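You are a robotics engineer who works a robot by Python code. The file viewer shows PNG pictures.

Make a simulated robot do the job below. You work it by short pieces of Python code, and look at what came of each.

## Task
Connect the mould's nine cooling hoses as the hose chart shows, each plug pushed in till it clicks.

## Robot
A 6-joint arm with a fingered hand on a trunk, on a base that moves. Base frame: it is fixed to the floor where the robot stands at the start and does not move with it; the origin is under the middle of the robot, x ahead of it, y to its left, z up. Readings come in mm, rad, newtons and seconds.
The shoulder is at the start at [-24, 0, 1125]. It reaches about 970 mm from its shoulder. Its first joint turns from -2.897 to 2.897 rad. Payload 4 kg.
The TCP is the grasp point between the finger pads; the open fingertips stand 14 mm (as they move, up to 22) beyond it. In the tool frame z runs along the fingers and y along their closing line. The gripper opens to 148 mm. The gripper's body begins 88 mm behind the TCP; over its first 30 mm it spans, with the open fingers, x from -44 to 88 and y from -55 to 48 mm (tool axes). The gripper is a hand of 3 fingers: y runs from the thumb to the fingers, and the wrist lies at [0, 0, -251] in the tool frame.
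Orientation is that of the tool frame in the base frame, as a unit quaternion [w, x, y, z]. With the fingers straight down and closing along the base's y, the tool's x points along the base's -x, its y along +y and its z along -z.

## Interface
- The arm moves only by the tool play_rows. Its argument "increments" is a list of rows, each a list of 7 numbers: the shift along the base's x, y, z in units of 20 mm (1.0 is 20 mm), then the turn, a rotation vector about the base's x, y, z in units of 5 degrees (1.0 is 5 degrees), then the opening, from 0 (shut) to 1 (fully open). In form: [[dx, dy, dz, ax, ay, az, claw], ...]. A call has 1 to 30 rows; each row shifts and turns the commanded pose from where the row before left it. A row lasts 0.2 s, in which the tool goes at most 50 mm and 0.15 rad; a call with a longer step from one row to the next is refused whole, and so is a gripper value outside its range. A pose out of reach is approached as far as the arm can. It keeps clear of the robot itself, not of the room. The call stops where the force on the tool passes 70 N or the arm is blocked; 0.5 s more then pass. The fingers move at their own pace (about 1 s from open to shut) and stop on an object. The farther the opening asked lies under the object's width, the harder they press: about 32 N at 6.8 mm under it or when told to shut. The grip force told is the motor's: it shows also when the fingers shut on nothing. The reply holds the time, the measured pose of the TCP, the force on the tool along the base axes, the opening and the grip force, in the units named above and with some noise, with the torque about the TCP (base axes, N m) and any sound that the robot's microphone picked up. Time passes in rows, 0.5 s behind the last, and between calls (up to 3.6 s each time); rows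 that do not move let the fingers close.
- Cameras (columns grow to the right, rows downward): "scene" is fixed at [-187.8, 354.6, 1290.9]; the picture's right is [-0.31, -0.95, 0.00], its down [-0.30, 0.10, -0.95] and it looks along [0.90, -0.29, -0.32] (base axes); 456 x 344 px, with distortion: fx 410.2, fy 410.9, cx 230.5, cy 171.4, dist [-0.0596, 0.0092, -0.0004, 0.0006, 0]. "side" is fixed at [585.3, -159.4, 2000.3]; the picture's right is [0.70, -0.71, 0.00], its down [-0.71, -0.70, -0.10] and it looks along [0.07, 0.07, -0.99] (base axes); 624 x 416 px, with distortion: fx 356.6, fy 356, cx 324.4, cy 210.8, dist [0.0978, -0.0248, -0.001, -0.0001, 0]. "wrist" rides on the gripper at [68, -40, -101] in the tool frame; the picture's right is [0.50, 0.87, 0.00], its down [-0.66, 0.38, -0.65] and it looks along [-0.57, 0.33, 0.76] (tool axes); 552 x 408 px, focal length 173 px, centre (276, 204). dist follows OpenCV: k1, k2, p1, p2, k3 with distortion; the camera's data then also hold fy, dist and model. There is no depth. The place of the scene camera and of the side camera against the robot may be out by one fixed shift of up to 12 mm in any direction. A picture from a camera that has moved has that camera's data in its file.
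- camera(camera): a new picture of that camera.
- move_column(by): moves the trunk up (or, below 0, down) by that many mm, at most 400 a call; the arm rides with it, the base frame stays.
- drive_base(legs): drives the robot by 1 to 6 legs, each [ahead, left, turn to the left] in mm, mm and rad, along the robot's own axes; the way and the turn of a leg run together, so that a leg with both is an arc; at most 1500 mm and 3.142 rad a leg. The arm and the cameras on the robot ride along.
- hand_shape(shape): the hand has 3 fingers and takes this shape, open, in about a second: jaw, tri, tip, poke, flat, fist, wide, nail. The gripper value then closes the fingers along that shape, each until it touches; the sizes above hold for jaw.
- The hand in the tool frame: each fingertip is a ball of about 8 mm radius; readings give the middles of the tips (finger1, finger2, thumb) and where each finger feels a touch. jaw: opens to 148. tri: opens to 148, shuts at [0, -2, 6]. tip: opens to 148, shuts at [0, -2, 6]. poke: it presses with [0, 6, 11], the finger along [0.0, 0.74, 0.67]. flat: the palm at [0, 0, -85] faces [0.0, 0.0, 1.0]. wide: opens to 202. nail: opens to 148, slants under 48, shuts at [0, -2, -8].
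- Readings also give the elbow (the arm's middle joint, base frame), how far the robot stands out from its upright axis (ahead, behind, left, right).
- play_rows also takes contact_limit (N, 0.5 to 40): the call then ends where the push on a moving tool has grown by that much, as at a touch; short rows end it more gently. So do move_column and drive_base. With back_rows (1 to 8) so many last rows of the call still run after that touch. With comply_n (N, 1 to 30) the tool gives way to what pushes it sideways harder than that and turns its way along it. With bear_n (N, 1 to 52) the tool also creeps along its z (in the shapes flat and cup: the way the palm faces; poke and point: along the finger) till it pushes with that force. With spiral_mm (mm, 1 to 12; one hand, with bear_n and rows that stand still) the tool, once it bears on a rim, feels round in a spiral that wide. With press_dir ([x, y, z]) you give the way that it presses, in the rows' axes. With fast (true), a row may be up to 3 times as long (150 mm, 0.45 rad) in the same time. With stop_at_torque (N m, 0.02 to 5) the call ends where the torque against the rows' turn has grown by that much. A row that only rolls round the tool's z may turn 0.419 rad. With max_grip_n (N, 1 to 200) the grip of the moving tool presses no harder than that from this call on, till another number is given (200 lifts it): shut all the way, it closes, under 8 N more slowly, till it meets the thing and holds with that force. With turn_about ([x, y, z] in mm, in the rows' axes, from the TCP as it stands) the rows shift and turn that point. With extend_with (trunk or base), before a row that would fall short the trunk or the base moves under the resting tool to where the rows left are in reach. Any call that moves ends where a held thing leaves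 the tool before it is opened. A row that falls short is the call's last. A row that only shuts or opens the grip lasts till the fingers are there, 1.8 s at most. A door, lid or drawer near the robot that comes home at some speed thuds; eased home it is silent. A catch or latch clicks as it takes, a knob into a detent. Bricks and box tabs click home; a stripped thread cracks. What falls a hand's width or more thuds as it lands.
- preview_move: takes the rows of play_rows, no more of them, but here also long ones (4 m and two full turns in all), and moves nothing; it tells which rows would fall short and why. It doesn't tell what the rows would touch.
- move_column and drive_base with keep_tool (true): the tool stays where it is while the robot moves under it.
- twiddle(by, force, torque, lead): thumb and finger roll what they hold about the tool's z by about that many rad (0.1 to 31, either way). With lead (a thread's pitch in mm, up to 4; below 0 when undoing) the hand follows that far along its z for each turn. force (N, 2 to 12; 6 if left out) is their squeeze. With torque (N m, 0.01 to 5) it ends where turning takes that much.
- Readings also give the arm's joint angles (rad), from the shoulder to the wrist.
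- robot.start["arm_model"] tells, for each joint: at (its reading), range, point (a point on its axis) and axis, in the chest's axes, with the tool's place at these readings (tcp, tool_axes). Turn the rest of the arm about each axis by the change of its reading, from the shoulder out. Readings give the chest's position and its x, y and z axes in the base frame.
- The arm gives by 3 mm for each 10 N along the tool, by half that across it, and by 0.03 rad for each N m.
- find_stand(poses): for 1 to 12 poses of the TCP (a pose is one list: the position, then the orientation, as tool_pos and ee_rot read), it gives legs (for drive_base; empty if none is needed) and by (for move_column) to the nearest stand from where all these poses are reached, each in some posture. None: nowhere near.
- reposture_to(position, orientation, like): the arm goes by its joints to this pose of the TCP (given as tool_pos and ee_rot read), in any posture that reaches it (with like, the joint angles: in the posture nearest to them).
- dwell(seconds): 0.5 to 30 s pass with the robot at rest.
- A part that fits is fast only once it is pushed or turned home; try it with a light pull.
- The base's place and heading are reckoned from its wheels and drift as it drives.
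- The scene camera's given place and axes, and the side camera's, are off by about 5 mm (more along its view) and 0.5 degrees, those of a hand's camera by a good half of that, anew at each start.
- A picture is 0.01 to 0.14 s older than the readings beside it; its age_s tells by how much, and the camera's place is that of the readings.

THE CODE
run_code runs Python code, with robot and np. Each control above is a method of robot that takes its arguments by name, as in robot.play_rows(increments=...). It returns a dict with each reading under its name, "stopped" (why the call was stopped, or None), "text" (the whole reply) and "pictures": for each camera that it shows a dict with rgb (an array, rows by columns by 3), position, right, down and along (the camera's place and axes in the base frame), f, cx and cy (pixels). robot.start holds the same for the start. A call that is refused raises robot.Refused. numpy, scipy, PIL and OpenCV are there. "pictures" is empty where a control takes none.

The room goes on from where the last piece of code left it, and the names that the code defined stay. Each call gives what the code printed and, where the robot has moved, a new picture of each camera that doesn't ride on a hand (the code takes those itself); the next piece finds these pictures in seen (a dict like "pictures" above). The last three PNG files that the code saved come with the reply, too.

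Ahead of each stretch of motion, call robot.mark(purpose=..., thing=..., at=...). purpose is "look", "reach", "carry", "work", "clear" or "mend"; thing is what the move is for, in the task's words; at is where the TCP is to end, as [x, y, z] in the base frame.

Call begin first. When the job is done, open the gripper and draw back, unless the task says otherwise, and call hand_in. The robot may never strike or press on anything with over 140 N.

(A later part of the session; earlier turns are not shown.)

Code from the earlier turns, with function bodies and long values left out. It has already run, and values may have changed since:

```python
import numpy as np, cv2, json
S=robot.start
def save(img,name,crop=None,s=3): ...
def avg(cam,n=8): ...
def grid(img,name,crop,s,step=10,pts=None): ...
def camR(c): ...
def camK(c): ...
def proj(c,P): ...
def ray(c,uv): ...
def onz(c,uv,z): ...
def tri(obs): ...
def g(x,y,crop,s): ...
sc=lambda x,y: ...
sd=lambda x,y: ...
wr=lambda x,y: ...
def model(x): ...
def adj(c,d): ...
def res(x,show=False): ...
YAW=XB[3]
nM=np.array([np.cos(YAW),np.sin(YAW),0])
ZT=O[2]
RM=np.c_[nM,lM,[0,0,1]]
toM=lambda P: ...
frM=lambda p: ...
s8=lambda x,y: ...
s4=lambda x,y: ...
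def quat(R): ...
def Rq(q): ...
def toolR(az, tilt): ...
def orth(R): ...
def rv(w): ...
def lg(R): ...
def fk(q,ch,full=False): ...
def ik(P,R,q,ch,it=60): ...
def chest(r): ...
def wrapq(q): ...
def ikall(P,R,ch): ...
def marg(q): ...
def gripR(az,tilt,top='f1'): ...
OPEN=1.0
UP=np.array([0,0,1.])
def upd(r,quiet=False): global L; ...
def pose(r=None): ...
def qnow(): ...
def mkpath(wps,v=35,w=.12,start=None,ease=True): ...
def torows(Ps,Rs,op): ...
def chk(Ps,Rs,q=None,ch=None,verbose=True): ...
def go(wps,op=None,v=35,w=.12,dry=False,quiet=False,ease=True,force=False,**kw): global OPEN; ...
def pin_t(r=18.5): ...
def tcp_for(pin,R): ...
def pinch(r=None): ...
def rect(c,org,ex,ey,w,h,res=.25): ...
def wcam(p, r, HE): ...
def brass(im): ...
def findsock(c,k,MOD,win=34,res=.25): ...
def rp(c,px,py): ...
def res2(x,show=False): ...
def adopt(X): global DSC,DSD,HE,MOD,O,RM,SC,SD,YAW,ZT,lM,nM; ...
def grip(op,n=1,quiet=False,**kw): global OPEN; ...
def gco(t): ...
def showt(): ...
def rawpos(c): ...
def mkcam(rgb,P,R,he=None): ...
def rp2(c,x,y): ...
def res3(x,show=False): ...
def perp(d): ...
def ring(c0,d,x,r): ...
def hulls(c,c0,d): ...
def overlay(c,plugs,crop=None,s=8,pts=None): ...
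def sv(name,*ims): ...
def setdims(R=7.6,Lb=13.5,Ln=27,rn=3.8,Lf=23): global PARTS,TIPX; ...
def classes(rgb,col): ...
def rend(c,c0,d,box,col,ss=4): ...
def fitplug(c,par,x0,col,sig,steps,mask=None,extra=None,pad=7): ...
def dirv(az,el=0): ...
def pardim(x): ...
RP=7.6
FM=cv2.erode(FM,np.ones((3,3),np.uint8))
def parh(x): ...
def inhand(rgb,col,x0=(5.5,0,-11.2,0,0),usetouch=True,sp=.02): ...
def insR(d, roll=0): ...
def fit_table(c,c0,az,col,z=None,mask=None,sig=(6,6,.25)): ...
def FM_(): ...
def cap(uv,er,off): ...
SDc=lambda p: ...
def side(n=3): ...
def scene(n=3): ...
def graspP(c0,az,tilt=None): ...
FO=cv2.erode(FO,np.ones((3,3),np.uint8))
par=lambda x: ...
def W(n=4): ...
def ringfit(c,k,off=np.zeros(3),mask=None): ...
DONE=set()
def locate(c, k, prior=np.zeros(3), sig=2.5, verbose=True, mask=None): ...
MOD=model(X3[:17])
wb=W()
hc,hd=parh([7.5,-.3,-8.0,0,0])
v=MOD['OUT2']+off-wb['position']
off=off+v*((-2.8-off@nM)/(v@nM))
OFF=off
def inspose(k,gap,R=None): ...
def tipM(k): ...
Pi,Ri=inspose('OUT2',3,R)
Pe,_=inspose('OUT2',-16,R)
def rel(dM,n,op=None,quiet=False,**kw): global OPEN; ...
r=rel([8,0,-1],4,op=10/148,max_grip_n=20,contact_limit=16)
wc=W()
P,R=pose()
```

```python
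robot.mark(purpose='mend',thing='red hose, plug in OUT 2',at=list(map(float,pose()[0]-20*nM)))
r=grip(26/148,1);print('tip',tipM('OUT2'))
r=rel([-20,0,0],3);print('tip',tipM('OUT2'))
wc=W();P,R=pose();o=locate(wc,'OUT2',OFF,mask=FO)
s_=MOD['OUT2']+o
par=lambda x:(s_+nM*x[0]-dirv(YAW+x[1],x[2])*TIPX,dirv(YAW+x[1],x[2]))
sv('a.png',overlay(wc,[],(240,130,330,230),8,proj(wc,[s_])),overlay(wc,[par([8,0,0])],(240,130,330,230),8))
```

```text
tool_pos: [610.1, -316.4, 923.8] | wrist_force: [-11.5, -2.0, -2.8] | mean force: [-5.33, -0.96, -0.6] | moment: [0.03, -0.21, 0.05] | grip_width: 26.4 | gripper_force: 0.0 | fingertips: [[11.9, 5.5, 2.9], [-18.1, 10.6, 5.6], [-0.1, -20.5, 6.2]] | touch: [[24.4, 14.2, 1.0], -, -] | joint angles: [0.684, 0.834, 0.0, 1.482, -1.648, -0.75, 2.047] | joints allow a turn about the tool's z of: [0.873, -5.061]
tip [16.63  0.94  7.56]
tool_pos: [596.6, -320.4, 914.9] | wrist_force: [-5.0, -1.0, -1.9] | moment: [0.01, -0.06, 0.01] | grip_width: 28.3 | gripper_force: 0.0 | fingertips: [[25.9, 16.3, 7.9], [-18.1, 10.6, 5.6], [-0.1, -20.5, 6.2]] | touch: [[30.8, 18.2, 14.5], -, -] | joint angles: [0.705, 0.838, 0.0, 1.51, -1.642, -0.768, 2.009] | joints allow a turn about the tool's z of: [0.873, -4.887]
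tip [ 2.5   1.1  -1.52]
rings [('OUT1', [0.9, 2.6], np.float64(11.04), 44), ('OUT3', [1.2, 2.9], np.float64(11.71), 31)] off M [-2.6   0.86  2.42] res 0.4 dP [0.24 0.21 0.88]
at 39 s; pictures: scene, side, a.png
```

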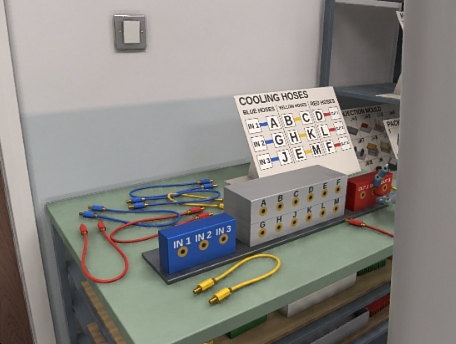

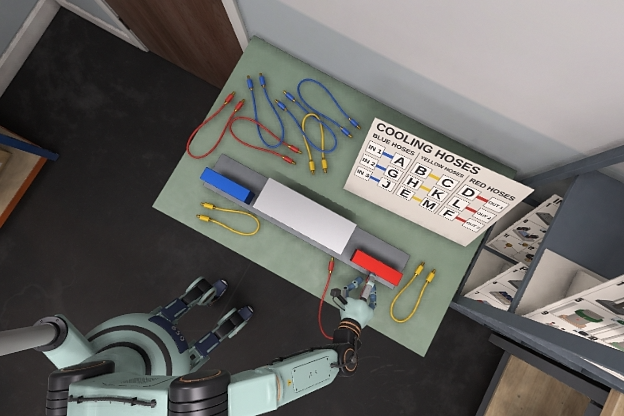

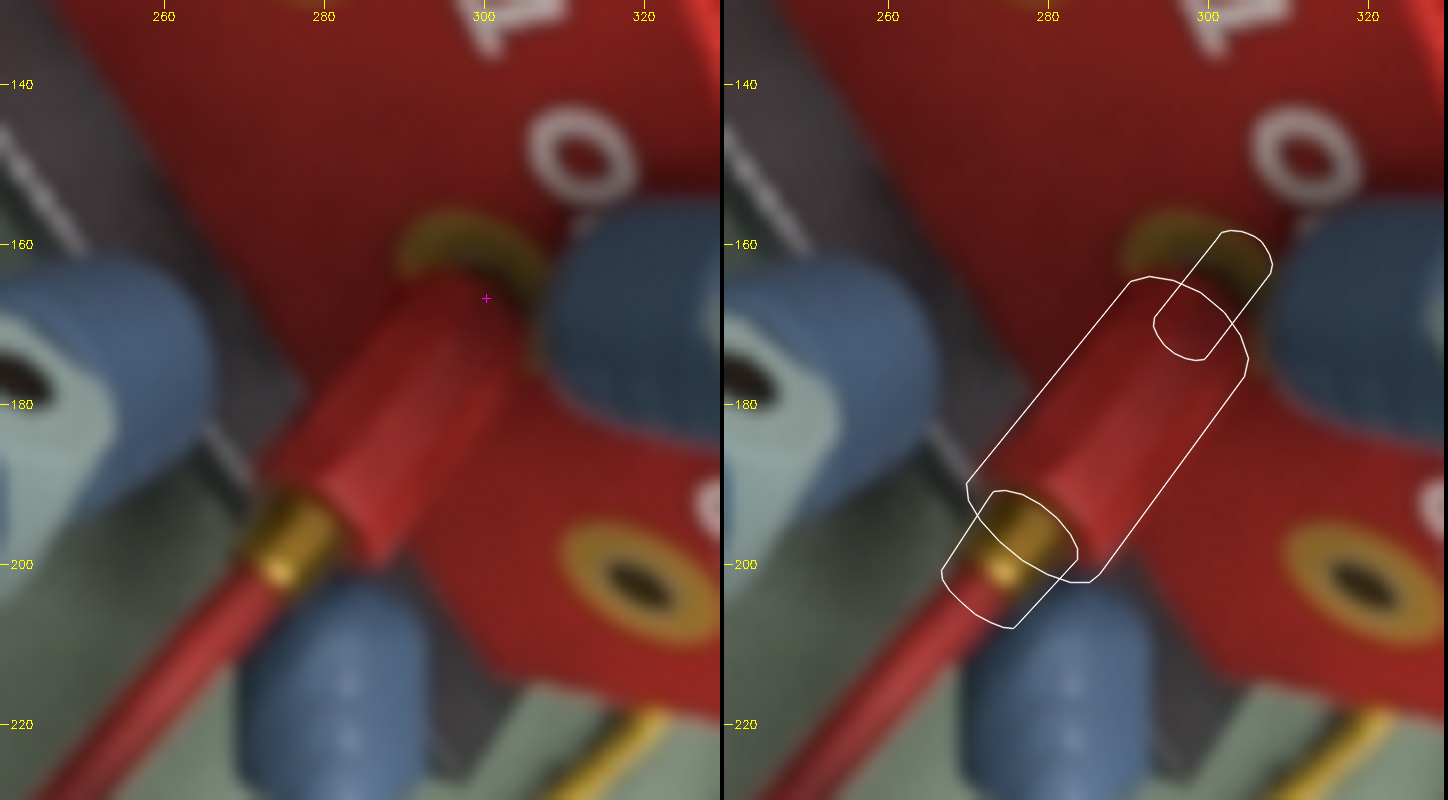

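```python
OFF=o.copy()
def tcpM(k): return (pose()[0]-MOD[k]-OFF)@RM
print(tcpM('OUT2'))
r=rel(np.array([-40,0,6.3])-tcpM('OUT2'),2);print(tcpM('OUT2'));showt()
r=grip(4/148,4,max_grip_n=10);print(tcpM('OUT2'),FM_());showt()
wd=W();sv('a.png',overlay(wd,[],(240,130,330,230),8))
```

```text
[-32.7    0.89   4.47]
tool_pos: [591.4, -322.5, 917.7] | wrist_force: [-0.1, -0.1, 0.5] | moment: [0.01, -0.01, 0.01] | grip_width: 28.0 | gripper_force: 0.2 | fingertips: [[21.3, 11.6, 5.5], [-18.1, 10.6, 5.6], [-0.1, -20.5, 6.2]] | joint angles: [0.716, 0.827, 0.0, 1.522, -1.646, -0.777, 2.004] | joints allow a turn about the tool's z of: [0.873, -4.887]
[-38.28   0.31   7.27]
tips(f,s,h) [[19.8, -0.6, 15.0], [-2.4, 18.2, -11.5], [-1.9, -17.7, -11.9]] touch []
tool_pos: [590.2, -321.8, 919.2] | wrist_force: [0.3, 0.1, 2.2] | mean force: [0.32, -0.32, 1.4] | moment: [-0.03, -0.07, -0.01] | grip_width: 10.6 | gripper_force: 5.2 | fingertips: [[10.2, 4.8, 4.5], [-8.6, 6.3, 5.8], [-0.8, -12.1, 4.7]] | touch: [[6.9, 5.2, 14.5], [-7.3, 1.8, 8.9], [-5.4, -6.4, 5.9]] | joint angles: [0.716, 0.826, 0.0, 1.522, -1.644, -0.777, 2.002] | joints allow a turn about the tool's z of: [0.873, -4.887]
[-39.24   1.31   8.77] [ 0.22 -0.4   1.4 ]
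tips(f,s,h) [[10.7, -0.9, 5.7], [1.7, 9.8, -7.0], [-0.7, -10.1, -8.2]] touch [[16.6, 1.1, -2.8], [3.3, 5.2, -9.9], [-0.5, -2.8, -9.8]]
at 42 s; pictures: scene, side, a.png
```

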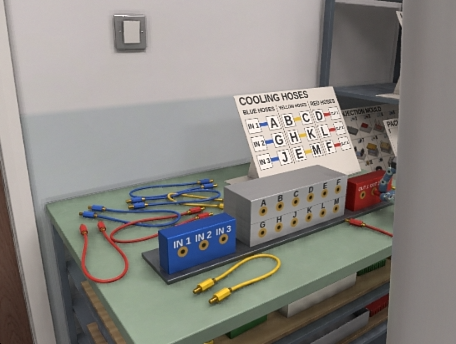

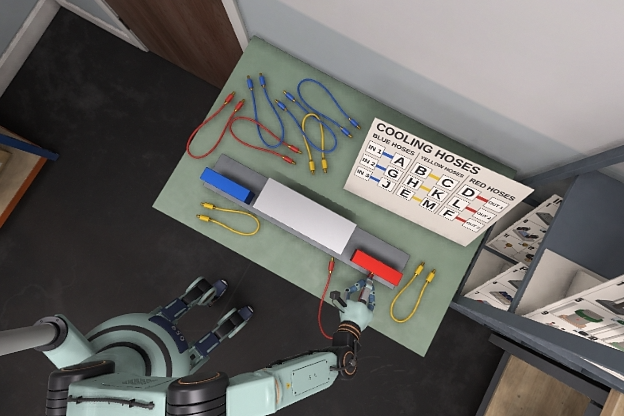

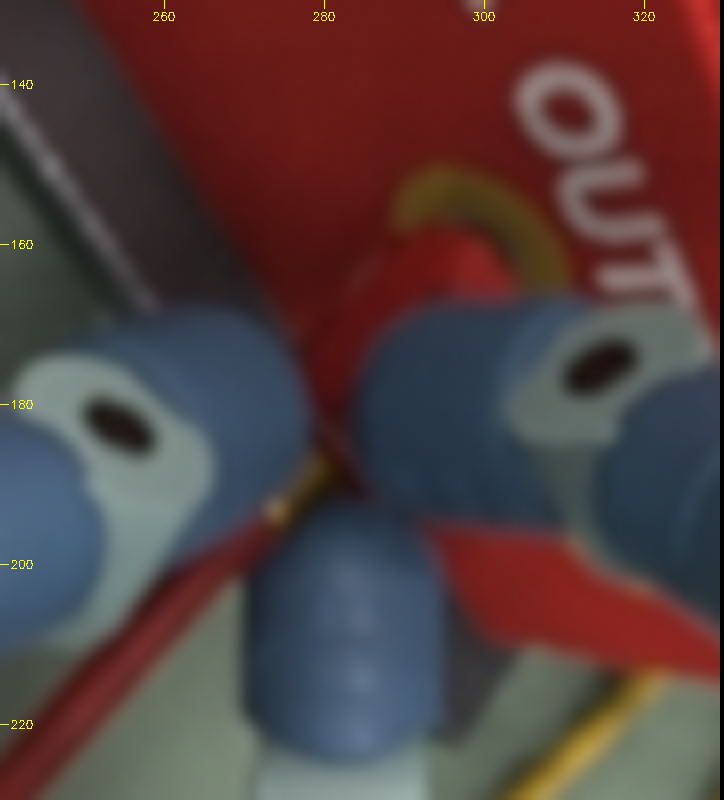

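```python
robot.mark(purpose='work',thing='red hose, push plug home in OUT 2',at=list(map(float,pose()[0]+8*nM)))
def heard(r): return [l for l in r['text'].split('\n') if 'sound' in l.lower() or 'click' in l.lower() or 'hear' in l.lower()]
for i in range(4):
    r=rel([5,0,-2.5 if i==0 else -1.2],2,quiet=True);print(i,tcpM('OUT2'),FM_(),r['gripper_force'],heard(r));showt()
    if heard(r) or FM_()[0]<-28 or r['stopped']:break
print(r['text'])
wd=W();sv('a.png',overlay(wd,[],(240,130,330,230),8))
```

```text
0 [-37.11   0.39   8.17] [-7.31 -0.81  8.6 ] 4.9 []
tips(f,s,h) [[10.3, -0.9, 4.3], [0.1, 10.1, -8.5], [-0.7, -10.1, -8.2]] touch [[15.8, 0.4, -2.4], [4.1, 5.9, -12.0], [1.7, -3.9, -9.0]]
1 [-35.22   0.47   7.97] [-15.85  -1.58   8.3 ] 4.6 []
tips(f,s,h) [[8.7, -1.6, 4.2], [0.1, 9.2, -8.7], [-0.7, -10.1, -8.2]] touch [[14.6, 0.4, -3.5], [3.5, 6.6, -12.4], [4.0, -7.3, -9.0]]
2 [-35.44  -1.03   9.37] [-23.39   0.8   11.2 ] 5.3 []
tips(f,s,h) [[9.0, -1.1, 3.8], [-0.8, 9.0, -9.4], [-0.7, -10.1, -8.2]] touch [[12.5, -0.1, -2.6], [3.0, 6.3, -11.6], [3.4, -7.9, -9.7]]
3 [-33.39  -0.79   8.57] [-33.57   0.5   14.7 ] 5.3 []
tips(f,s,h) [[6.9, -0.8, 4.3], [-2.8, 9.4, -7.9], [-1.7, -10.8, -7.1]] touch [[13.1, -0.4, -3.2], [3.0, 6.2, -12.1], [2.9, -8.4, -9.1]]
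time: 44.5
tool_pos: [596.4, -322.2, 919.0]
ee_rot: [0.052, 0.832, 0.359, 0.419]
wrist_force: [-32.4, -8.8, 14.7]
moment: [-0.01, 0.12, 0.09]
grip_width: 14.1
gripper_force: 5.3
shape: jaw
fingertips: [[7.1, 3.2, 2.5], [-11.5, 4.2, 3.0], [-0.3, -12.6, 3.3]]
touch: [[5.4, 2.6, 12.1], [-9.5, 1.7, 10.1], [-0.2, -9.8, 8.1]]
joint angles: [0.703, 0.84, 0.0, 1.491, -1.662, -0.764, 2.033]
elbow: [233.4, -196.4, 1313.7]
joints allow a turn about the tool's z of: [0.873, -5.061]
trunk travel left (down, up): [-275.0, 42.0]
robot x, y, heading: [-2.1, -1.9, 0.003]
stands out: [619.0, 281.0, 350.0, 434.0]
chest position: [-58.8, -1.5, 1128.1]
chest axes: [[0.9918, -0.0005, -0.1281], [0.0005, 1.0, 0.0002], [0.1281, -0.0002, 0.9918]]
at 45 s; pictures: scene, side, a.png
```

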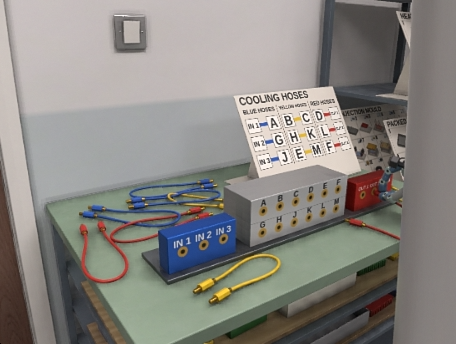

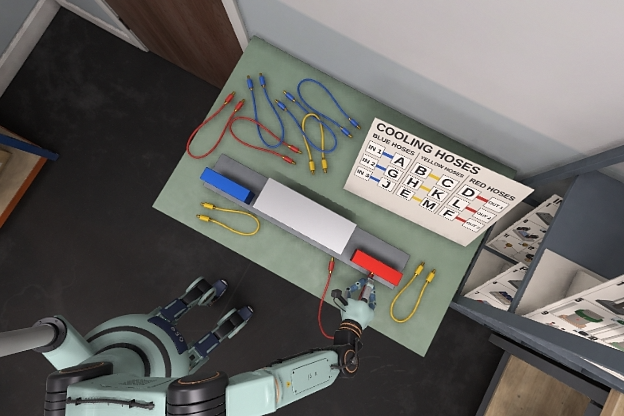

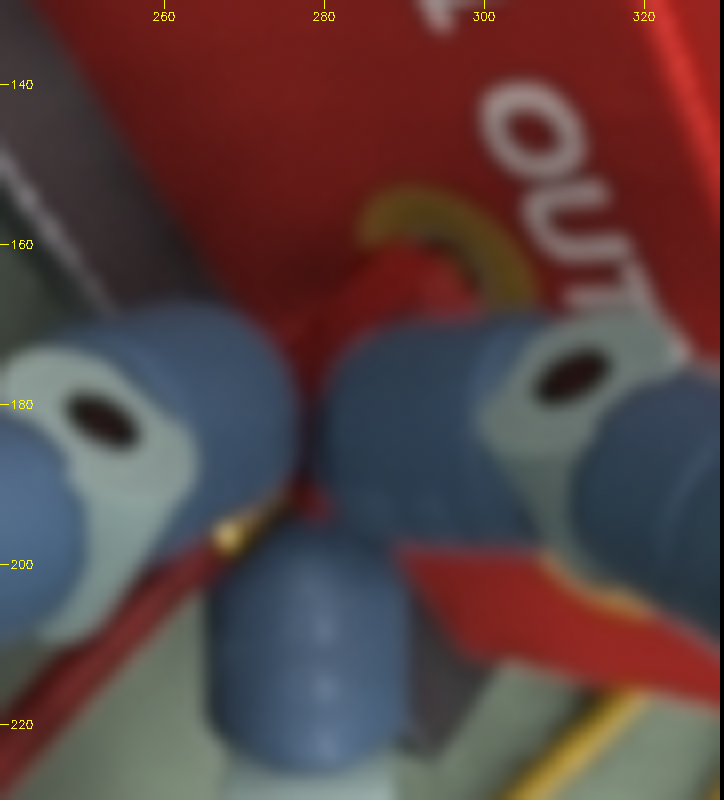

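```python
for i in range(3):
    F=FM_()
    r=rel([0 if i==0 else 1.5,.25*F[1],np.clip(.3*F[2],-3,4)],2,quiet=True);print(i,tcpM('OUT2'),FM_(),r['gripper_force'],heard(r));showt()
    if heard(r) or r['stopped']:break
print(r['text'])
wd=W();o=locate(wd,'OUT2',OFF);sv('a.png',overlay(wd,[],(240,130,330,230),8))
```

```text
0 [-31.18   0.03  11.77] [-25.57  -1.7   11.3 ] 5.3 []
tips(f,s,h) [[4.1, -0.8, 2.7], [-4.3, 9.8, -10.9], [-0.3, -11.0, -7.9]] touch [[9.6, 0.9, -5.4], [-1.2, 6.7, -13.1], [0.3, -6.4, -11.7]]
1 [-26.78  -2.38  11.97] [-25.    -0.09   6.7 ] 4.8 []
tips(f,s,h) [[3.6, 0.0, 1.7], [-6.4, 9.6, -13.2], [-0.3, -11.0, -7.9]] touch [None, [-1.7, 7.1, -14.2], [-0.3, -6.9, -11.1]]
2 [-25.73  -3.09  13.07] [-21.47  -1.94   5.2 ] 5.0 ['heard: snap']
tips(f,s,h) [[3.6, 0.0, 1.7], [-6.4, 9.6, -13.2], [-0.3, -11.0, -7.9]] touch [None, [-1.7, 7.3, -14.3], [-0.4, -8.3, -11.0]]
time: 46.7
tool_pos: [604.4, -322.3, 923.5]
ee_rot: [0.052, 0.835, 0.357, 0.415]
wrist_force: [-20.1, -7.8, 5.2]
moment: [-0.09, 0.29, -0.07]
grip_width: 13.2
gripper_force: 5.0
shape: jaw
fingertips: [[3.1, 1.8, 1.7], [-17.1, 1.2, 3.6], [0.1, -12.7, 4.9]]
touch: [-, [-14.1, 0.3, 7.9], [-3.4, -11.5, 6.8]]
joint angles: [0.693, 0.833, 0.0, 1.475, -1.686, -0.752, 2.077]
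elbow: [236.4, -194.7, 1315.8]
joints allow a turn about the tool's z of: [0.873, -5.061]
trunk travel left (down, up): [-275.0, 42.0]
robot x, y, heading: [-1.9, -1.9, 0.003]
stands out: [624.0, 279.0, 349.0, 430.0]
chest position: [-56.9, 0.6, 1128.4]
chest axes: [[0.9915, 0.0, -0.13], [0.0001, 1.0, 0.0005], [0.13, -0.0005, 0.9915]]
heard: snap
rings [('OUT1', [-0.1, 0.8], np.float64(11.3), 43)] off M [-3.44  0.15  1.96] res 0.0 dP [ 0.55 -0.9   0.86]
at 47 s; pictures: scene, side, a.png
```

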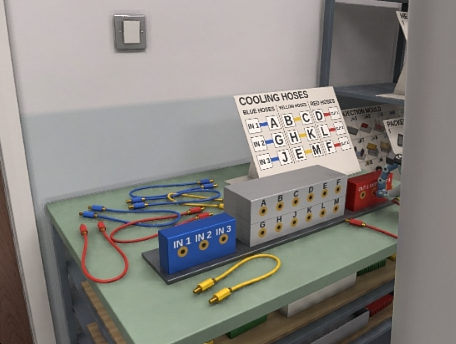

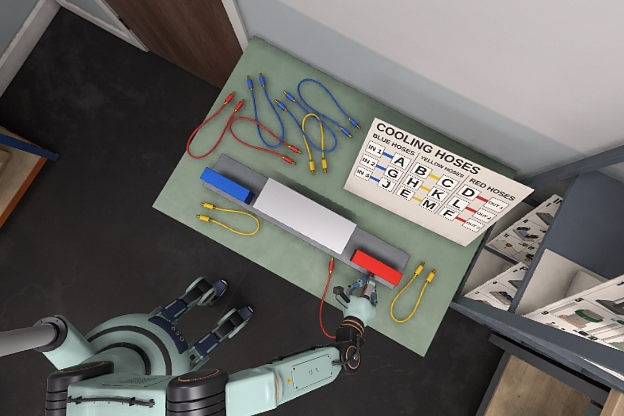

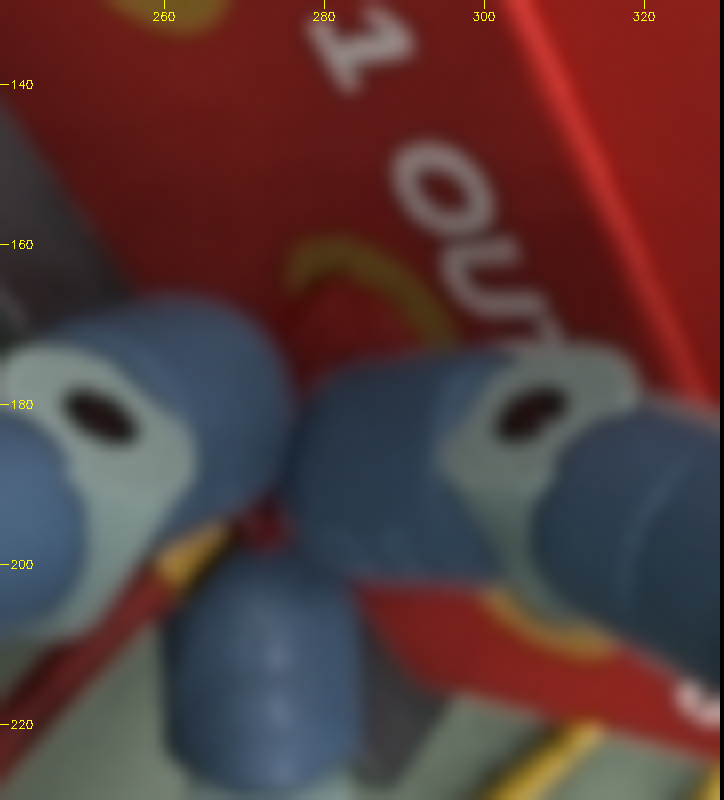

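```python
DONE.add('OUT2')
robot.mark(purpose='work',thing='red hose, light pull on plug in OUT 2',at=list(map(float,pose()[0]-10*nM)))
r=rel([-21,0,-3],5,quiet=True);print(tcpM('OUT2'),FM_(),heard(r));showt()
s=side()
def sidefit(s,uv_tip,uv_fer,col,z=None):
    z=ZT+RP if z is None else z
    A=onz(s,uv_tip,z);B=onz(s,uv_fer,z);d=(A-B)/np.linalg.norm(A-B);c0=(A+B)/2-4.5*d
    par=lambda x:(np.array([x[0],x[1],z]),dirv(x[2]))
    x,e=fitplug(s,par,[c0[0],c0[1],np.arctan2(d[1],d[0])],col,[4,4,.2],[.8,.8,.04],pad=4)
    print('side fit M',toM(par(x)[0]),'dir',np.degrees(wrapq(x[2]-YAW)).round(1),'err %.2f'%e);return par(x)[0],x[2]
c1,az=sidefit(s,(332.2,257),(329.6,271.2),'R')
sv('a.png',overlay(s,[(c1,dirv(az))],(300,240,390,330),8))
```

```text
[-35.33   0.08   9.87] [-0.44 -2.27  3.4 ] []
tips(f,s,h) [[7.8, 0.6, 3.1], [0.3, 10.2, -7.4], [0.4, -8.5, -6.0]] touch [[12.4, 0.4, -4.1], [7.0, 7.0, -11.0], [0.9, -2.9, -8.6]]
side fit M [ -43.63 -140.5     7.6 ] dir 17.8 err 0.09
at 48 s; pictures: scene, side, a.png
```

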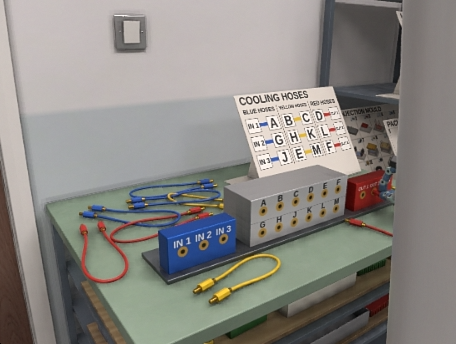

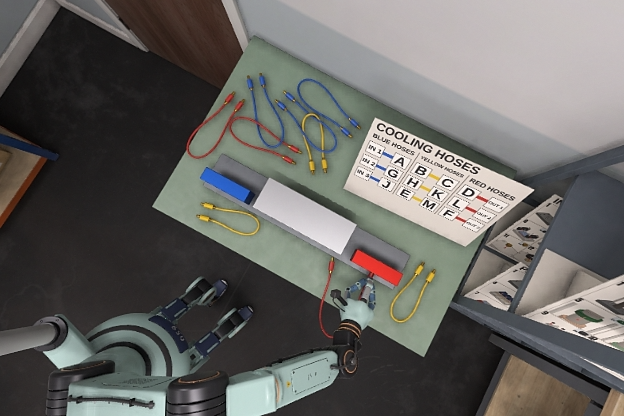

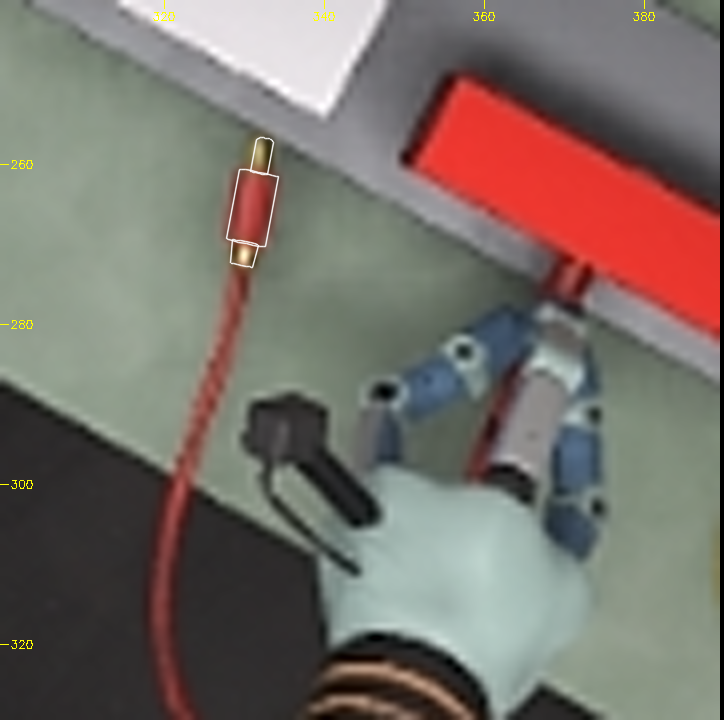

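```python
r=rel([-8,0,0],3,quiet=True);print(tcpM('OUT2'),FM_(),heard(r));showt()
FC=19.5;HC=-11.8
Pg,Rg=graspP(c1,az)
P,R=pose()
robot.mark(purpose='clear',thing='red hose, plug in OUT 2',at=list(map(float,P-20*nM+25*UP)))
r=grip(22/148,1,quiet=True)
wd=W();im0=overlay(wd,[],(240,130,330,230),6)
robot.mark(purpose='reach',thing='red hose, second plug',at=list(map(float,Pg)))
Ppre=Pg-35*Rg[:,2]+[0,0,8]
r=go([(P-12*nM+30*UP,R),(Ppre+[0,0,25],Rg),(Ppre,Rg)],op=18/148,v=28)
w=W();c2_,az2,e=fit_table(w,c1,az,'R',mask=FO);print(toM(c2_),np.degrees(az2-YAW),e,w['dP']@RM)
locate(w,'M',mask=FO)
sv('a.png',im0,overlay(w,[(c2_,dirv(az2))]))
```

```text
[-42.8    0.15   7.97] [ 1.17 -0.65  0.9 ] []
tips(f,s,h) [[7.2, -0.7, 2.4], [0.6, 7.0, -5.9], [0.0, -7.6, -5.6]] touch []
rows 8 ikerr 0.0000 margin 0.79 maxstep 0.07 minJ6 0.78 qend [ 0.73  0.74  1.76 -1.74 -0.94  1.75]
tool_pos: [515.9, -237.0, 911.0] | wrist_force: [-0.1, 0.8, -0.3] | moment: [-0.01, -0.04, 0.0] | grip_width: 17.5 | gripper_force: 0.0 | fingertips: [[14.3, 7.8, 5.6], [-15.7, 7.5, 6.3], [-0.2, -16.5, 5.3]] | joint angles: [0.73, 0.737, 0.0, 1.765, -1.735, -0.935, 1.744] | joints allow a turn about the tool's z of: [1.222, -4.712]
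[ -45.21 -138.43    7.6 ] 19.64820405543951 0.09452624717718514 [-0.17 -0.68  2.01]
rings [('E', [2.5, 0.9], np.float64(10.27), 32), ('F', [2.1, 1.1], np.float64(10.26), 48), ('L', [2.7, 0.2], np.float64(10.24), 48), ('M', [2.0, 0.4], np.float64(10.18), 48)] off M [-1.87  2.14  1.61] res 0.6 dP [-0.17 -0.68  2.01]
at 52 s; pictures: scene, side, a.png
```

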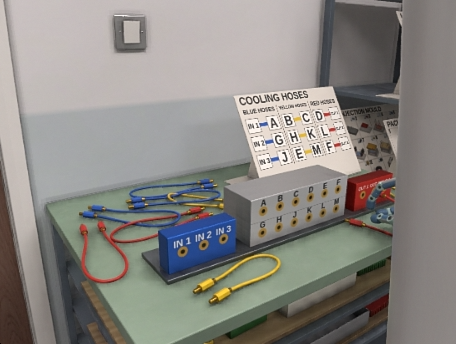

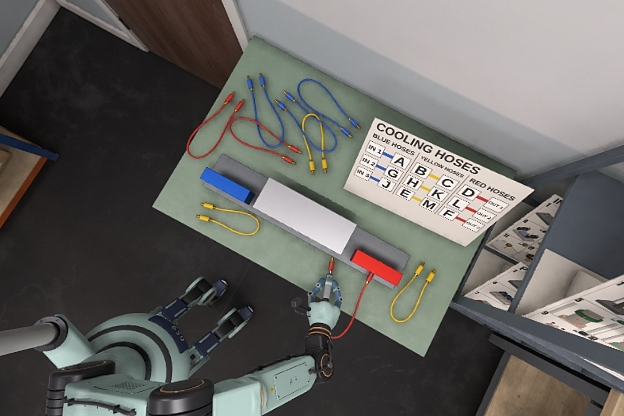

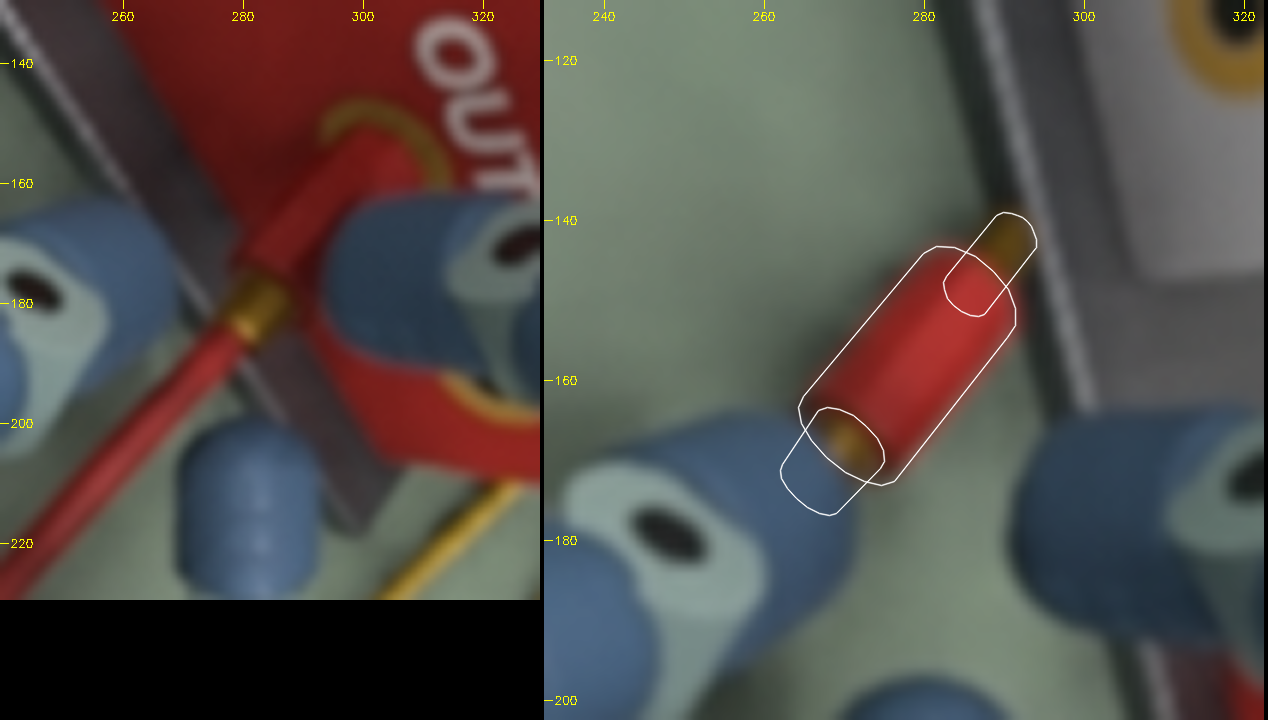

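```python
c2_,az2,e=fit_table(w,c2_,az2,'R',z=ZT+RP+1.2,mask=FO);c2_[2]=ZT+RP
Pg,Rg=graspP(c2_,az2)
r=go([(Pg-6*Rg[:,2]+[0,0,8],Rg)],op=17/148,v=12,quiet=True)
r=go([(Pg+[0,0,3],Rg),(Pg+[0,0,-7],Rg)],v=4,ease=False,contact_limit=6);showt();print('TCP-Pg',(pose()[0]-Pg)@RM)
we=W();P,R=pose();c3_,az3,e=fit_table(we,c2_,az2,'R',mask=FM);print('plug in hand frame',gco(R.T@(c3_-P)),gco(R.T@dirv(az3)),e)
im0=overlay(we,[(c3_,dirv(az3))],(235,135,325,225),7)
r=grip(6/148,5,max_grip_n=4);showt()
wa=W();hc,hd,im=inhand(wa['rgb'],'R',x0=(19,0,-11,0,0),sp=.05)
sv('a.png',im0,im)
```

```text
rows 6 ikerr 0.0000 margin 0.85 maxstep 0.01 minJ6 0.92 qend [ 0.68  0.83  1.7  -1.7  -0.92  1.71]
tool_pos: [536.8, -224.2, 878.9] | wrist_force: [-0.2, -0.8, 2.2] | moment: [-0.02, 0.02, 0.0] | grip_width: 16.4 | gripper_force: 0.1 | fingertips: [[14.3, 7.8, 5.6], [-13.4, 9.6, 5.7], [0.1, -15.4, 5.8]] | touch: [-, -, [-4.3, -17.3, 15.3]] | joint angles: [0.682, 0.82, 0.0, 1.696, -1.716, -0.925, 1.724] | joints allow a turn about the tool's z of: [1.222, -4.712] | stopped in row 6: the force on the tool changed by as much as was asked; the commanded pose now lies on the row's line, as far along as the tool got
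STOPPED stopped in row 6: the force on the tool changed by as much as was asked; the commanded pose now lies on the row's line, as far along as the tool got
tips(f,s,h) [[14.8, -0.4, 8.9], [-0.0, 15.0, -8.9], [-0.5, -13.4, -9.6]] touch [None, None, [3.8, -12.8, -19.3]]
TCP-Pg [-1.01 -1.19 -1.17]
plug in hand frame [ 21.57   0.99 -10.63] [ 1.   -0.01  0.  ] 0.14240556874227822
tool_pos: [536.8, -224.1, 878.7] | wrist_force: [-0.5, -0.6, 0.2] | mean force: [-0.13, -0.23, 0.75] | moment: [-0.04, 0.01, 0.02] | grip_width: 8.4 | gripper_force: 1.9 | fingertips: [[9.0, 5.0, 3.5], [-8.3, 6.7, 5.3], [0.1, -11.9, 6.2]] | touch: [[5.6, 2.8, 11.0], [-7.6, 1.5, 7.4], [-2.4, -5.0, 6.6]] | joint angles: [0.682, 0.82, 0.0, 1.696, -1.716, -0.925, 1.724] | joints allow a turn about the tool's z of: [1.222, -4.712]
tips(f,s,h) [[9.3, -0.2, 5.6], [1.6, 10.0, -6.3], [1.0, -10.4, -8.5]] touch [[12.4, -0.4, -2.3], [1.9, 5.1, -9.2], [2.1, -3.1, -7.7]]
in hand f,s,h [ 24.52  -1.18 -11.14] yaw,pitch deg [-4.38 -1.61] err 0.097 tip [ 51.93  -3.28 -11.92]
at 56 s; pictures: scene, side, a.png
```

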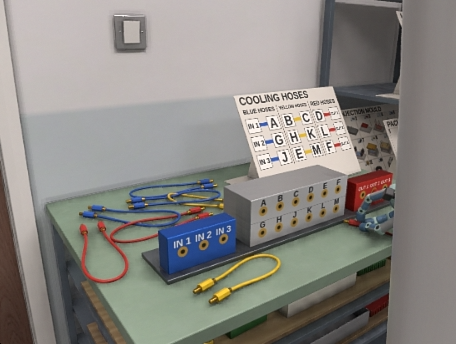

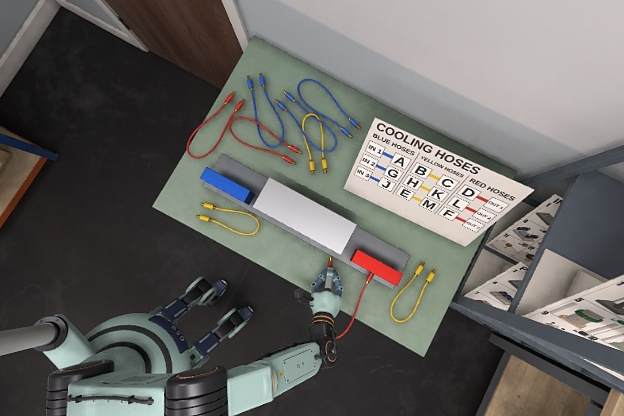

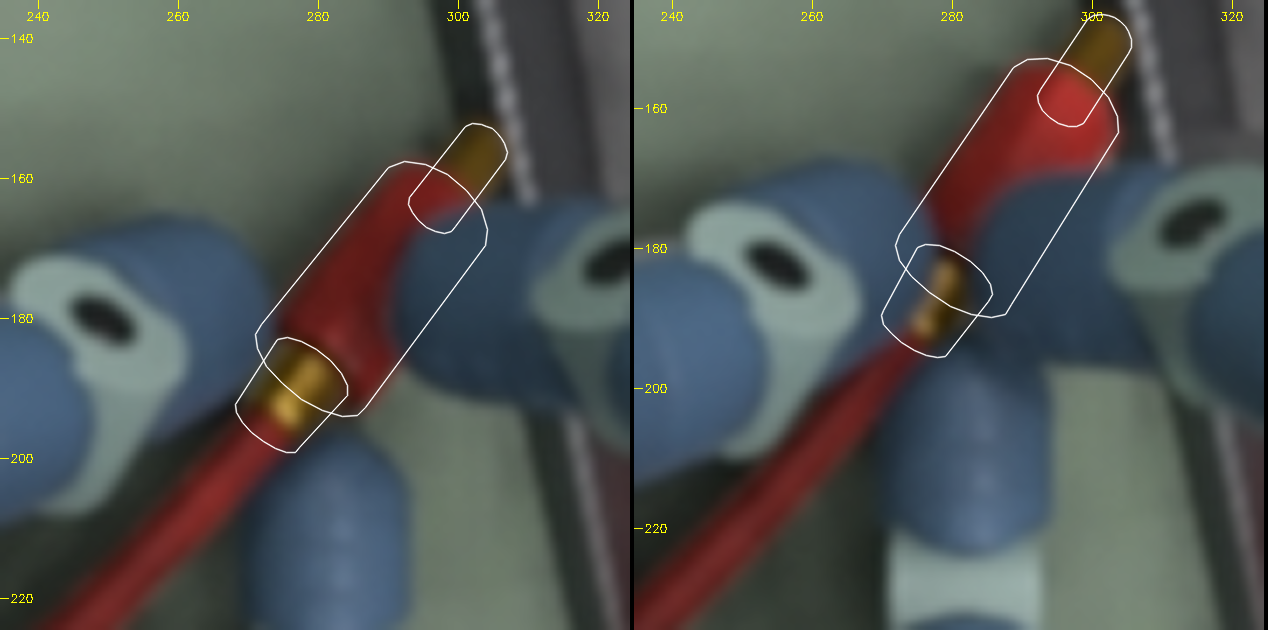

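```python
OFF=RM@np.array([-1.5,2,1.2])
Pi,Ri=inspose('L',9)
robot.mark(purpose='carry',thing='red hose, second plug to L',at=list(map(float,Pi)))
P,R=pose()
r=go([(P+14*UP-3*nM,R)],v=6,op=4/148,max_grip_n=5);showt()
wa=W();hc,hd,im=inhand(wa['rgb'],'R',x0=(24,0,-11,0,0),sp=.08)
s=scene();sv('a.png',im,grid(s['rgb'],None,(335,195,395,245),12))
```

```text
rows 4 ikerr 0.0001 margin 0.86 maxstep 0.01 minJ6 0.93 qend [ 0.69  0.79  1.71 -1.73 -0.93  1.74]
tool_pos: [534.1, -224.4, 892.5] | wrist_force: [0.3, -0.1, -0.7] | moment: [0.0, -0.05, 0.02] | grip_width: 7.6 | gripper_force: 4.4 | fingertips: [[6.5, 4.3, 4.2], [-8.3, 6.7, 5.3], [0.1, -11.9, 6.2]] | touch: [[6.6, 2.0, 11.8], [-6.8, 0.7, 6.7], [-3.4, -5.4, 6.9]] | joint angles: [0.689, 0.789, 0.0, 1.707, -1.735, -0.93, 1.747] | joints allow a turn about the tool's z of: [1.222, -4.712]
tips(f,s,h) [[8.2, 0.5, 3.3], [1.6, 10.0, -6.3], [1.0, -10.4, -8.5]] touch [[13.4, -1.6, -2.4], [1.6, 4.0, -8.5], [1.7, -3.0, -8.8]]
in hand f,s,h [ 24.    -1.95 -12.99] yaw,pitch deg [ -4.47 -10.69] err 0.079 tip [ 50.94  -4.05 -18.09]
at 57 s; pictures: scene, side, a.png
```

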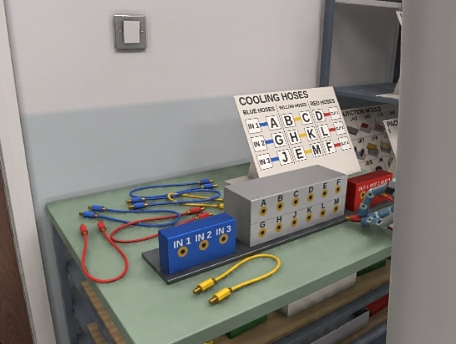

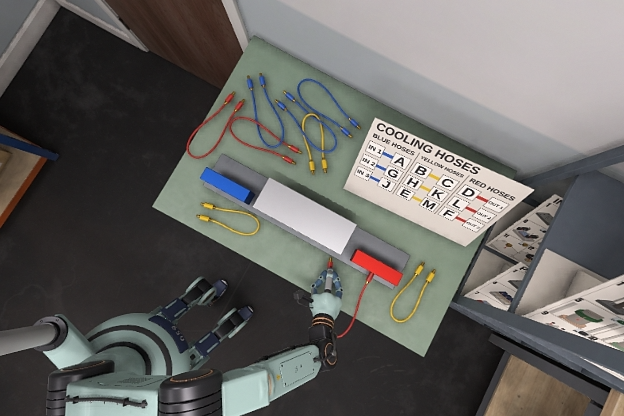

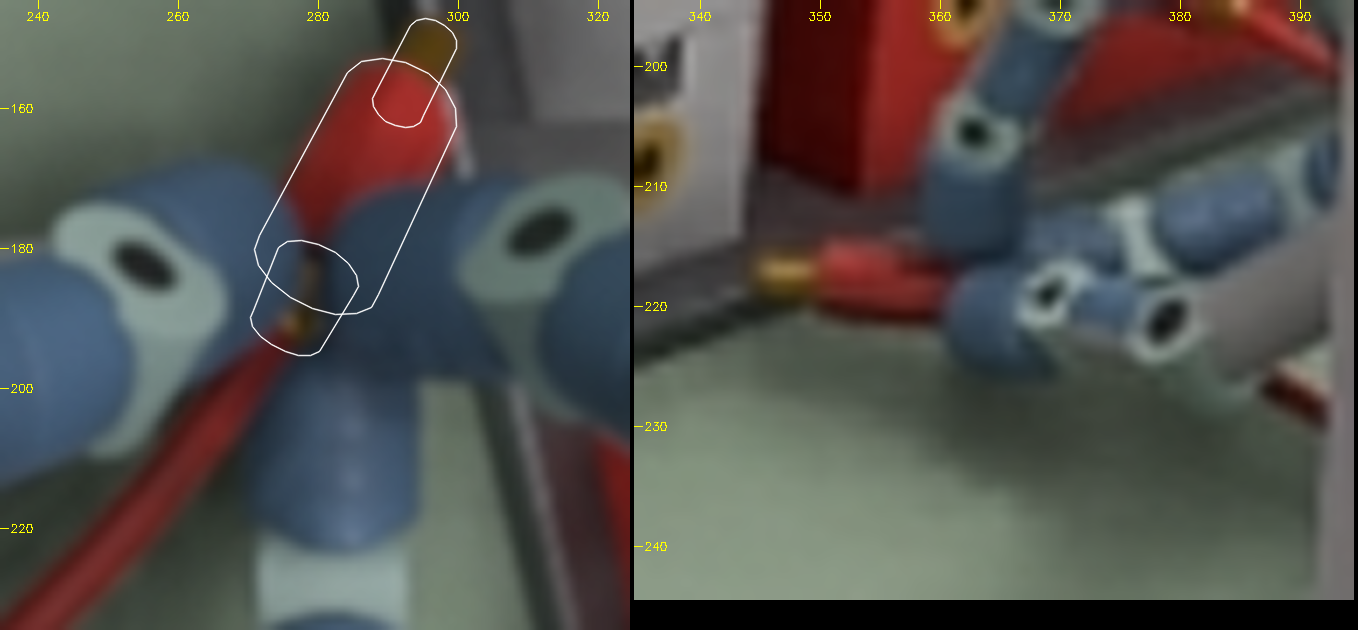

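```python
Pi,Ri=inspose('L',14)
r=go([(Pi-4*nM,Ri),(Pi,Ri)],v=22,w=.08);showt()
wb=W();o=locate(wb,'L',OFF)
hc,hd,im=inhand(wb['rgb'],'R',x0=(24,-2,-13,-.08,-.18),sp=.08)
P,R=pose();s=scene();sv('a.png',im,overlay(s,[(P+R@hc,R@hd)],(305,190,365,240),12,proj(s,[MOD['L']])))
OFF=o;print(tipM('L'))
```

```text
rows 8 ikerr 0.0000 margin 0.34 maxstep 0.15 minJ6 0.90 qend [ 0.53  0.67  2.22 -0.81 -1.01  1.22]
tool_pos: [512.2, -149.0, 905.8] | wrist_force: [-0.1, -0.8, -0.7] | moment: [-0.01, 0.0, 0.02] | grip_width: 7.6 | gripper_force: 4.6 | fingertips: [[7.1, 4.4, 3.2], [-8.3, 6.7, 5.3], [0.1, -11.9, 6.2]] | touch: [[6.2, 0.8, 12.0], [-6.3, 1.5, 8.0], [-1.5, -6.1, 7.5]] | joint angles: [0.525, 0.667, 0.0, 2.222, -0.806, -1.005, 1.223] | joints allow a turn about the tool's z of: [1.745, -4.189]
tips(f,s,h) [[7.8, 0.3, 4.3], [1.6, 10.0, -6.3], [1.0, -10.4, -8.5]] touch [[12.9, -2.4, -3.3], [3.1, 4.4, -8.7], [2.9, -4.5, -8.2]]
rings [('D', [0.6, 2.2], np.float64(10.17), 48), ('E', [0.6, 2.3], np.float64(10.06), 48), ('F', [0.8, 2.5], np.float64(9.95), 30), ('J', [0.2, 2.0], np.float64(10.14), 36), ('K', [0.4, 2.1], np.float64(10.08), 48), ('L', [0.5, 2.2], np.float64(10.03), 42)] off M [-1.3   0.35  2.07] res 1.8 dP [ 0.42 -1.6   1.12]
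in hand f,s,h [ 23.4   -5.96 -12.97] yaw,pitch deg [-16.1   -8.31] err 0.110 tip [ 49.54 -13.5  -16.94]
[-14.65  10.37   2.17]
at 60 s; pictures: scene, side, a.png
```

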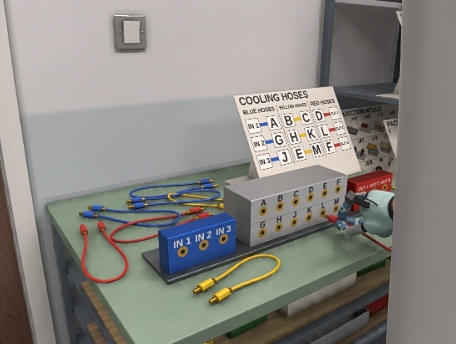

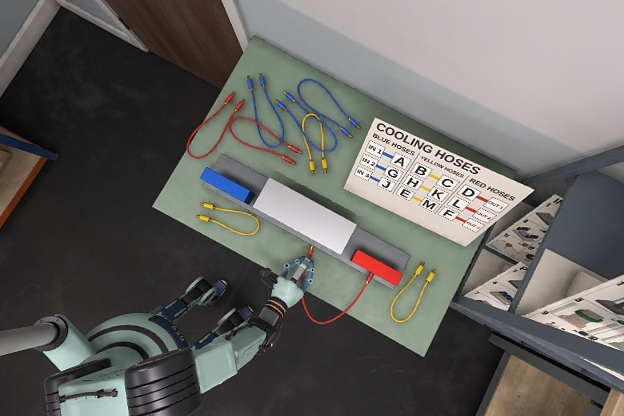

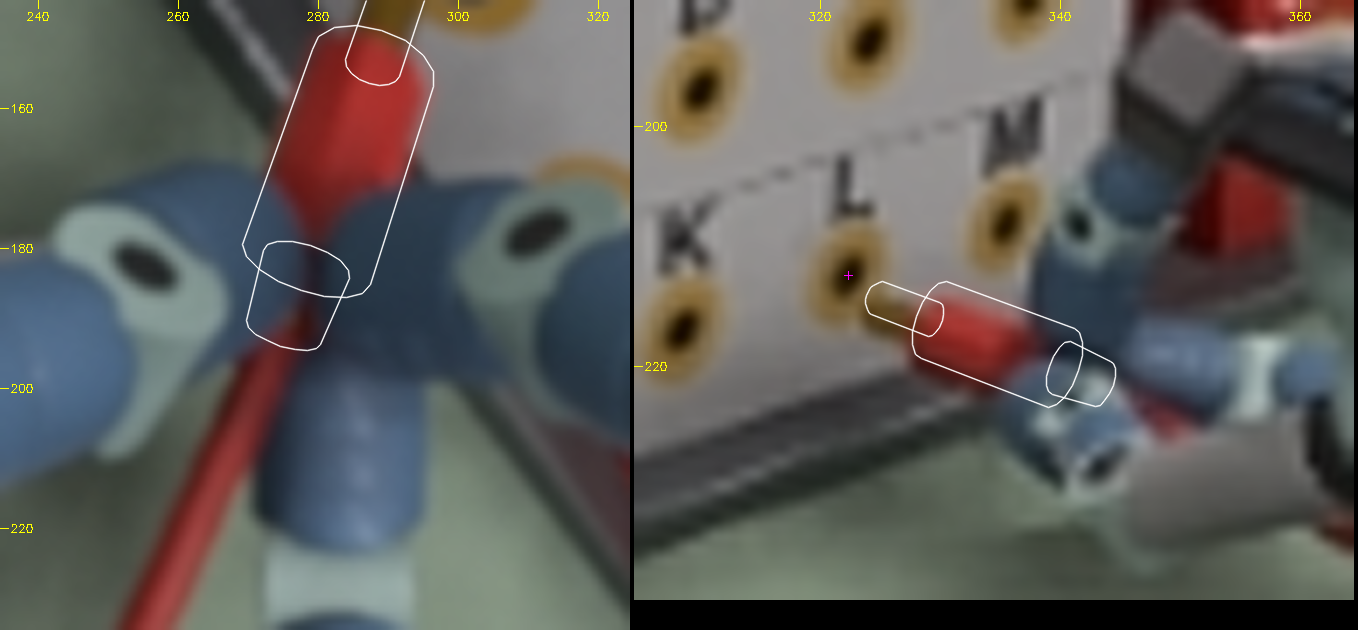

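```python
Pi,Ri=inspose('L',8)
r=go([(Pi,Ri)],v=10,w=.06);showt()
wb=W();OFF=locate(wb,'L',OFF)
hc,hd,im=inhand(wb['rgb'],'R',x0=(23.4,-7,-13,-.33,-.18),sp=.08)
im=overlay(mkcam(wb['rgb'],np.zeros(3),np.eye(3)),[(hc,hd)],(245,115,335,205),7,proj(wb,[MOD['L']+OFF]))
P,R=pose();s=scene();sd_=side();sv('a.png',im,overlay(s,[(P+R@hc-OFF,R@hd)],(305,195,350,235),14,proj(s,[MOD['L']])),overlay(sd_,[(P+R@hc-OFF,R@hd)],(295,230,330,270),14))
print(tipM('L'),(R@hd)@RM)
```

```text
rows 5 ikerr 0.0000 margin 0.29 maxstep 0.09 minJ6 0.93 qend [ 0.42  0.62  2.28 -0.5  -0.93  1.2 ]
tool_pos: [517.3, -147.0, 904.7] | wrist_force: [0.5, -0.2, -0.4] | moment: [0.0, 0.03, 0.01] | grip_width: 6.7 | gripper_force: 5.0 | fingertips: [[6.6, 3.3, 2.6], [-7.9, 7.1, 5.6], [0.5, -11.3, 5.3]] | touch: [[3.8, 2.1, 9.9], [-4.8, 2.0, 8.5], [-1.2, -5.9, 7.8]] | joint angles: [0.421, 0.625, 0.0, 2.276, -0.497, -0.935, 1.196] | joints allow a turn about the tool's z of: [1.745, -4.189]
tips(f,s,h) [[6.7, -0.4, 4.0], [2.2, 10.1, -6.1], [0.7, -10.0, -7.4]] touch [[10.4, -0.1, -3.0], [4.5, 4.1, -7.9], [3.4, -4.5, -8.1]]
rings [('D', [1.2, 2.1], np.float64(10.15), 48), ('E', [1.4, 2.2], np.float64(10.01), 48), ('F', [1.5, 2.3], np.float64(10.0), 48), ('J', [0.3, 2.5], np.float64(9.99), 30), ('K', [0.9, 2.5], np.float64(10.0), 48), ('L', [1.3, 2.6], np.float64(9.96), 45)] off M [-0.29  0.47  1.68] res 1.6 dP [-0.45 -2.11  1.56]
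in hand f,s,h [ 23.68  -6.87 -13.98] yaw,pitch deg [-17.92 -15.11] err 0.093 tip [ 48.94 -15.04 -21.15]
[-9.21  1.79 -4.56] [ 0.99  0.02 -0.12]
at 61 s; pictures: scene, side, a.png
```

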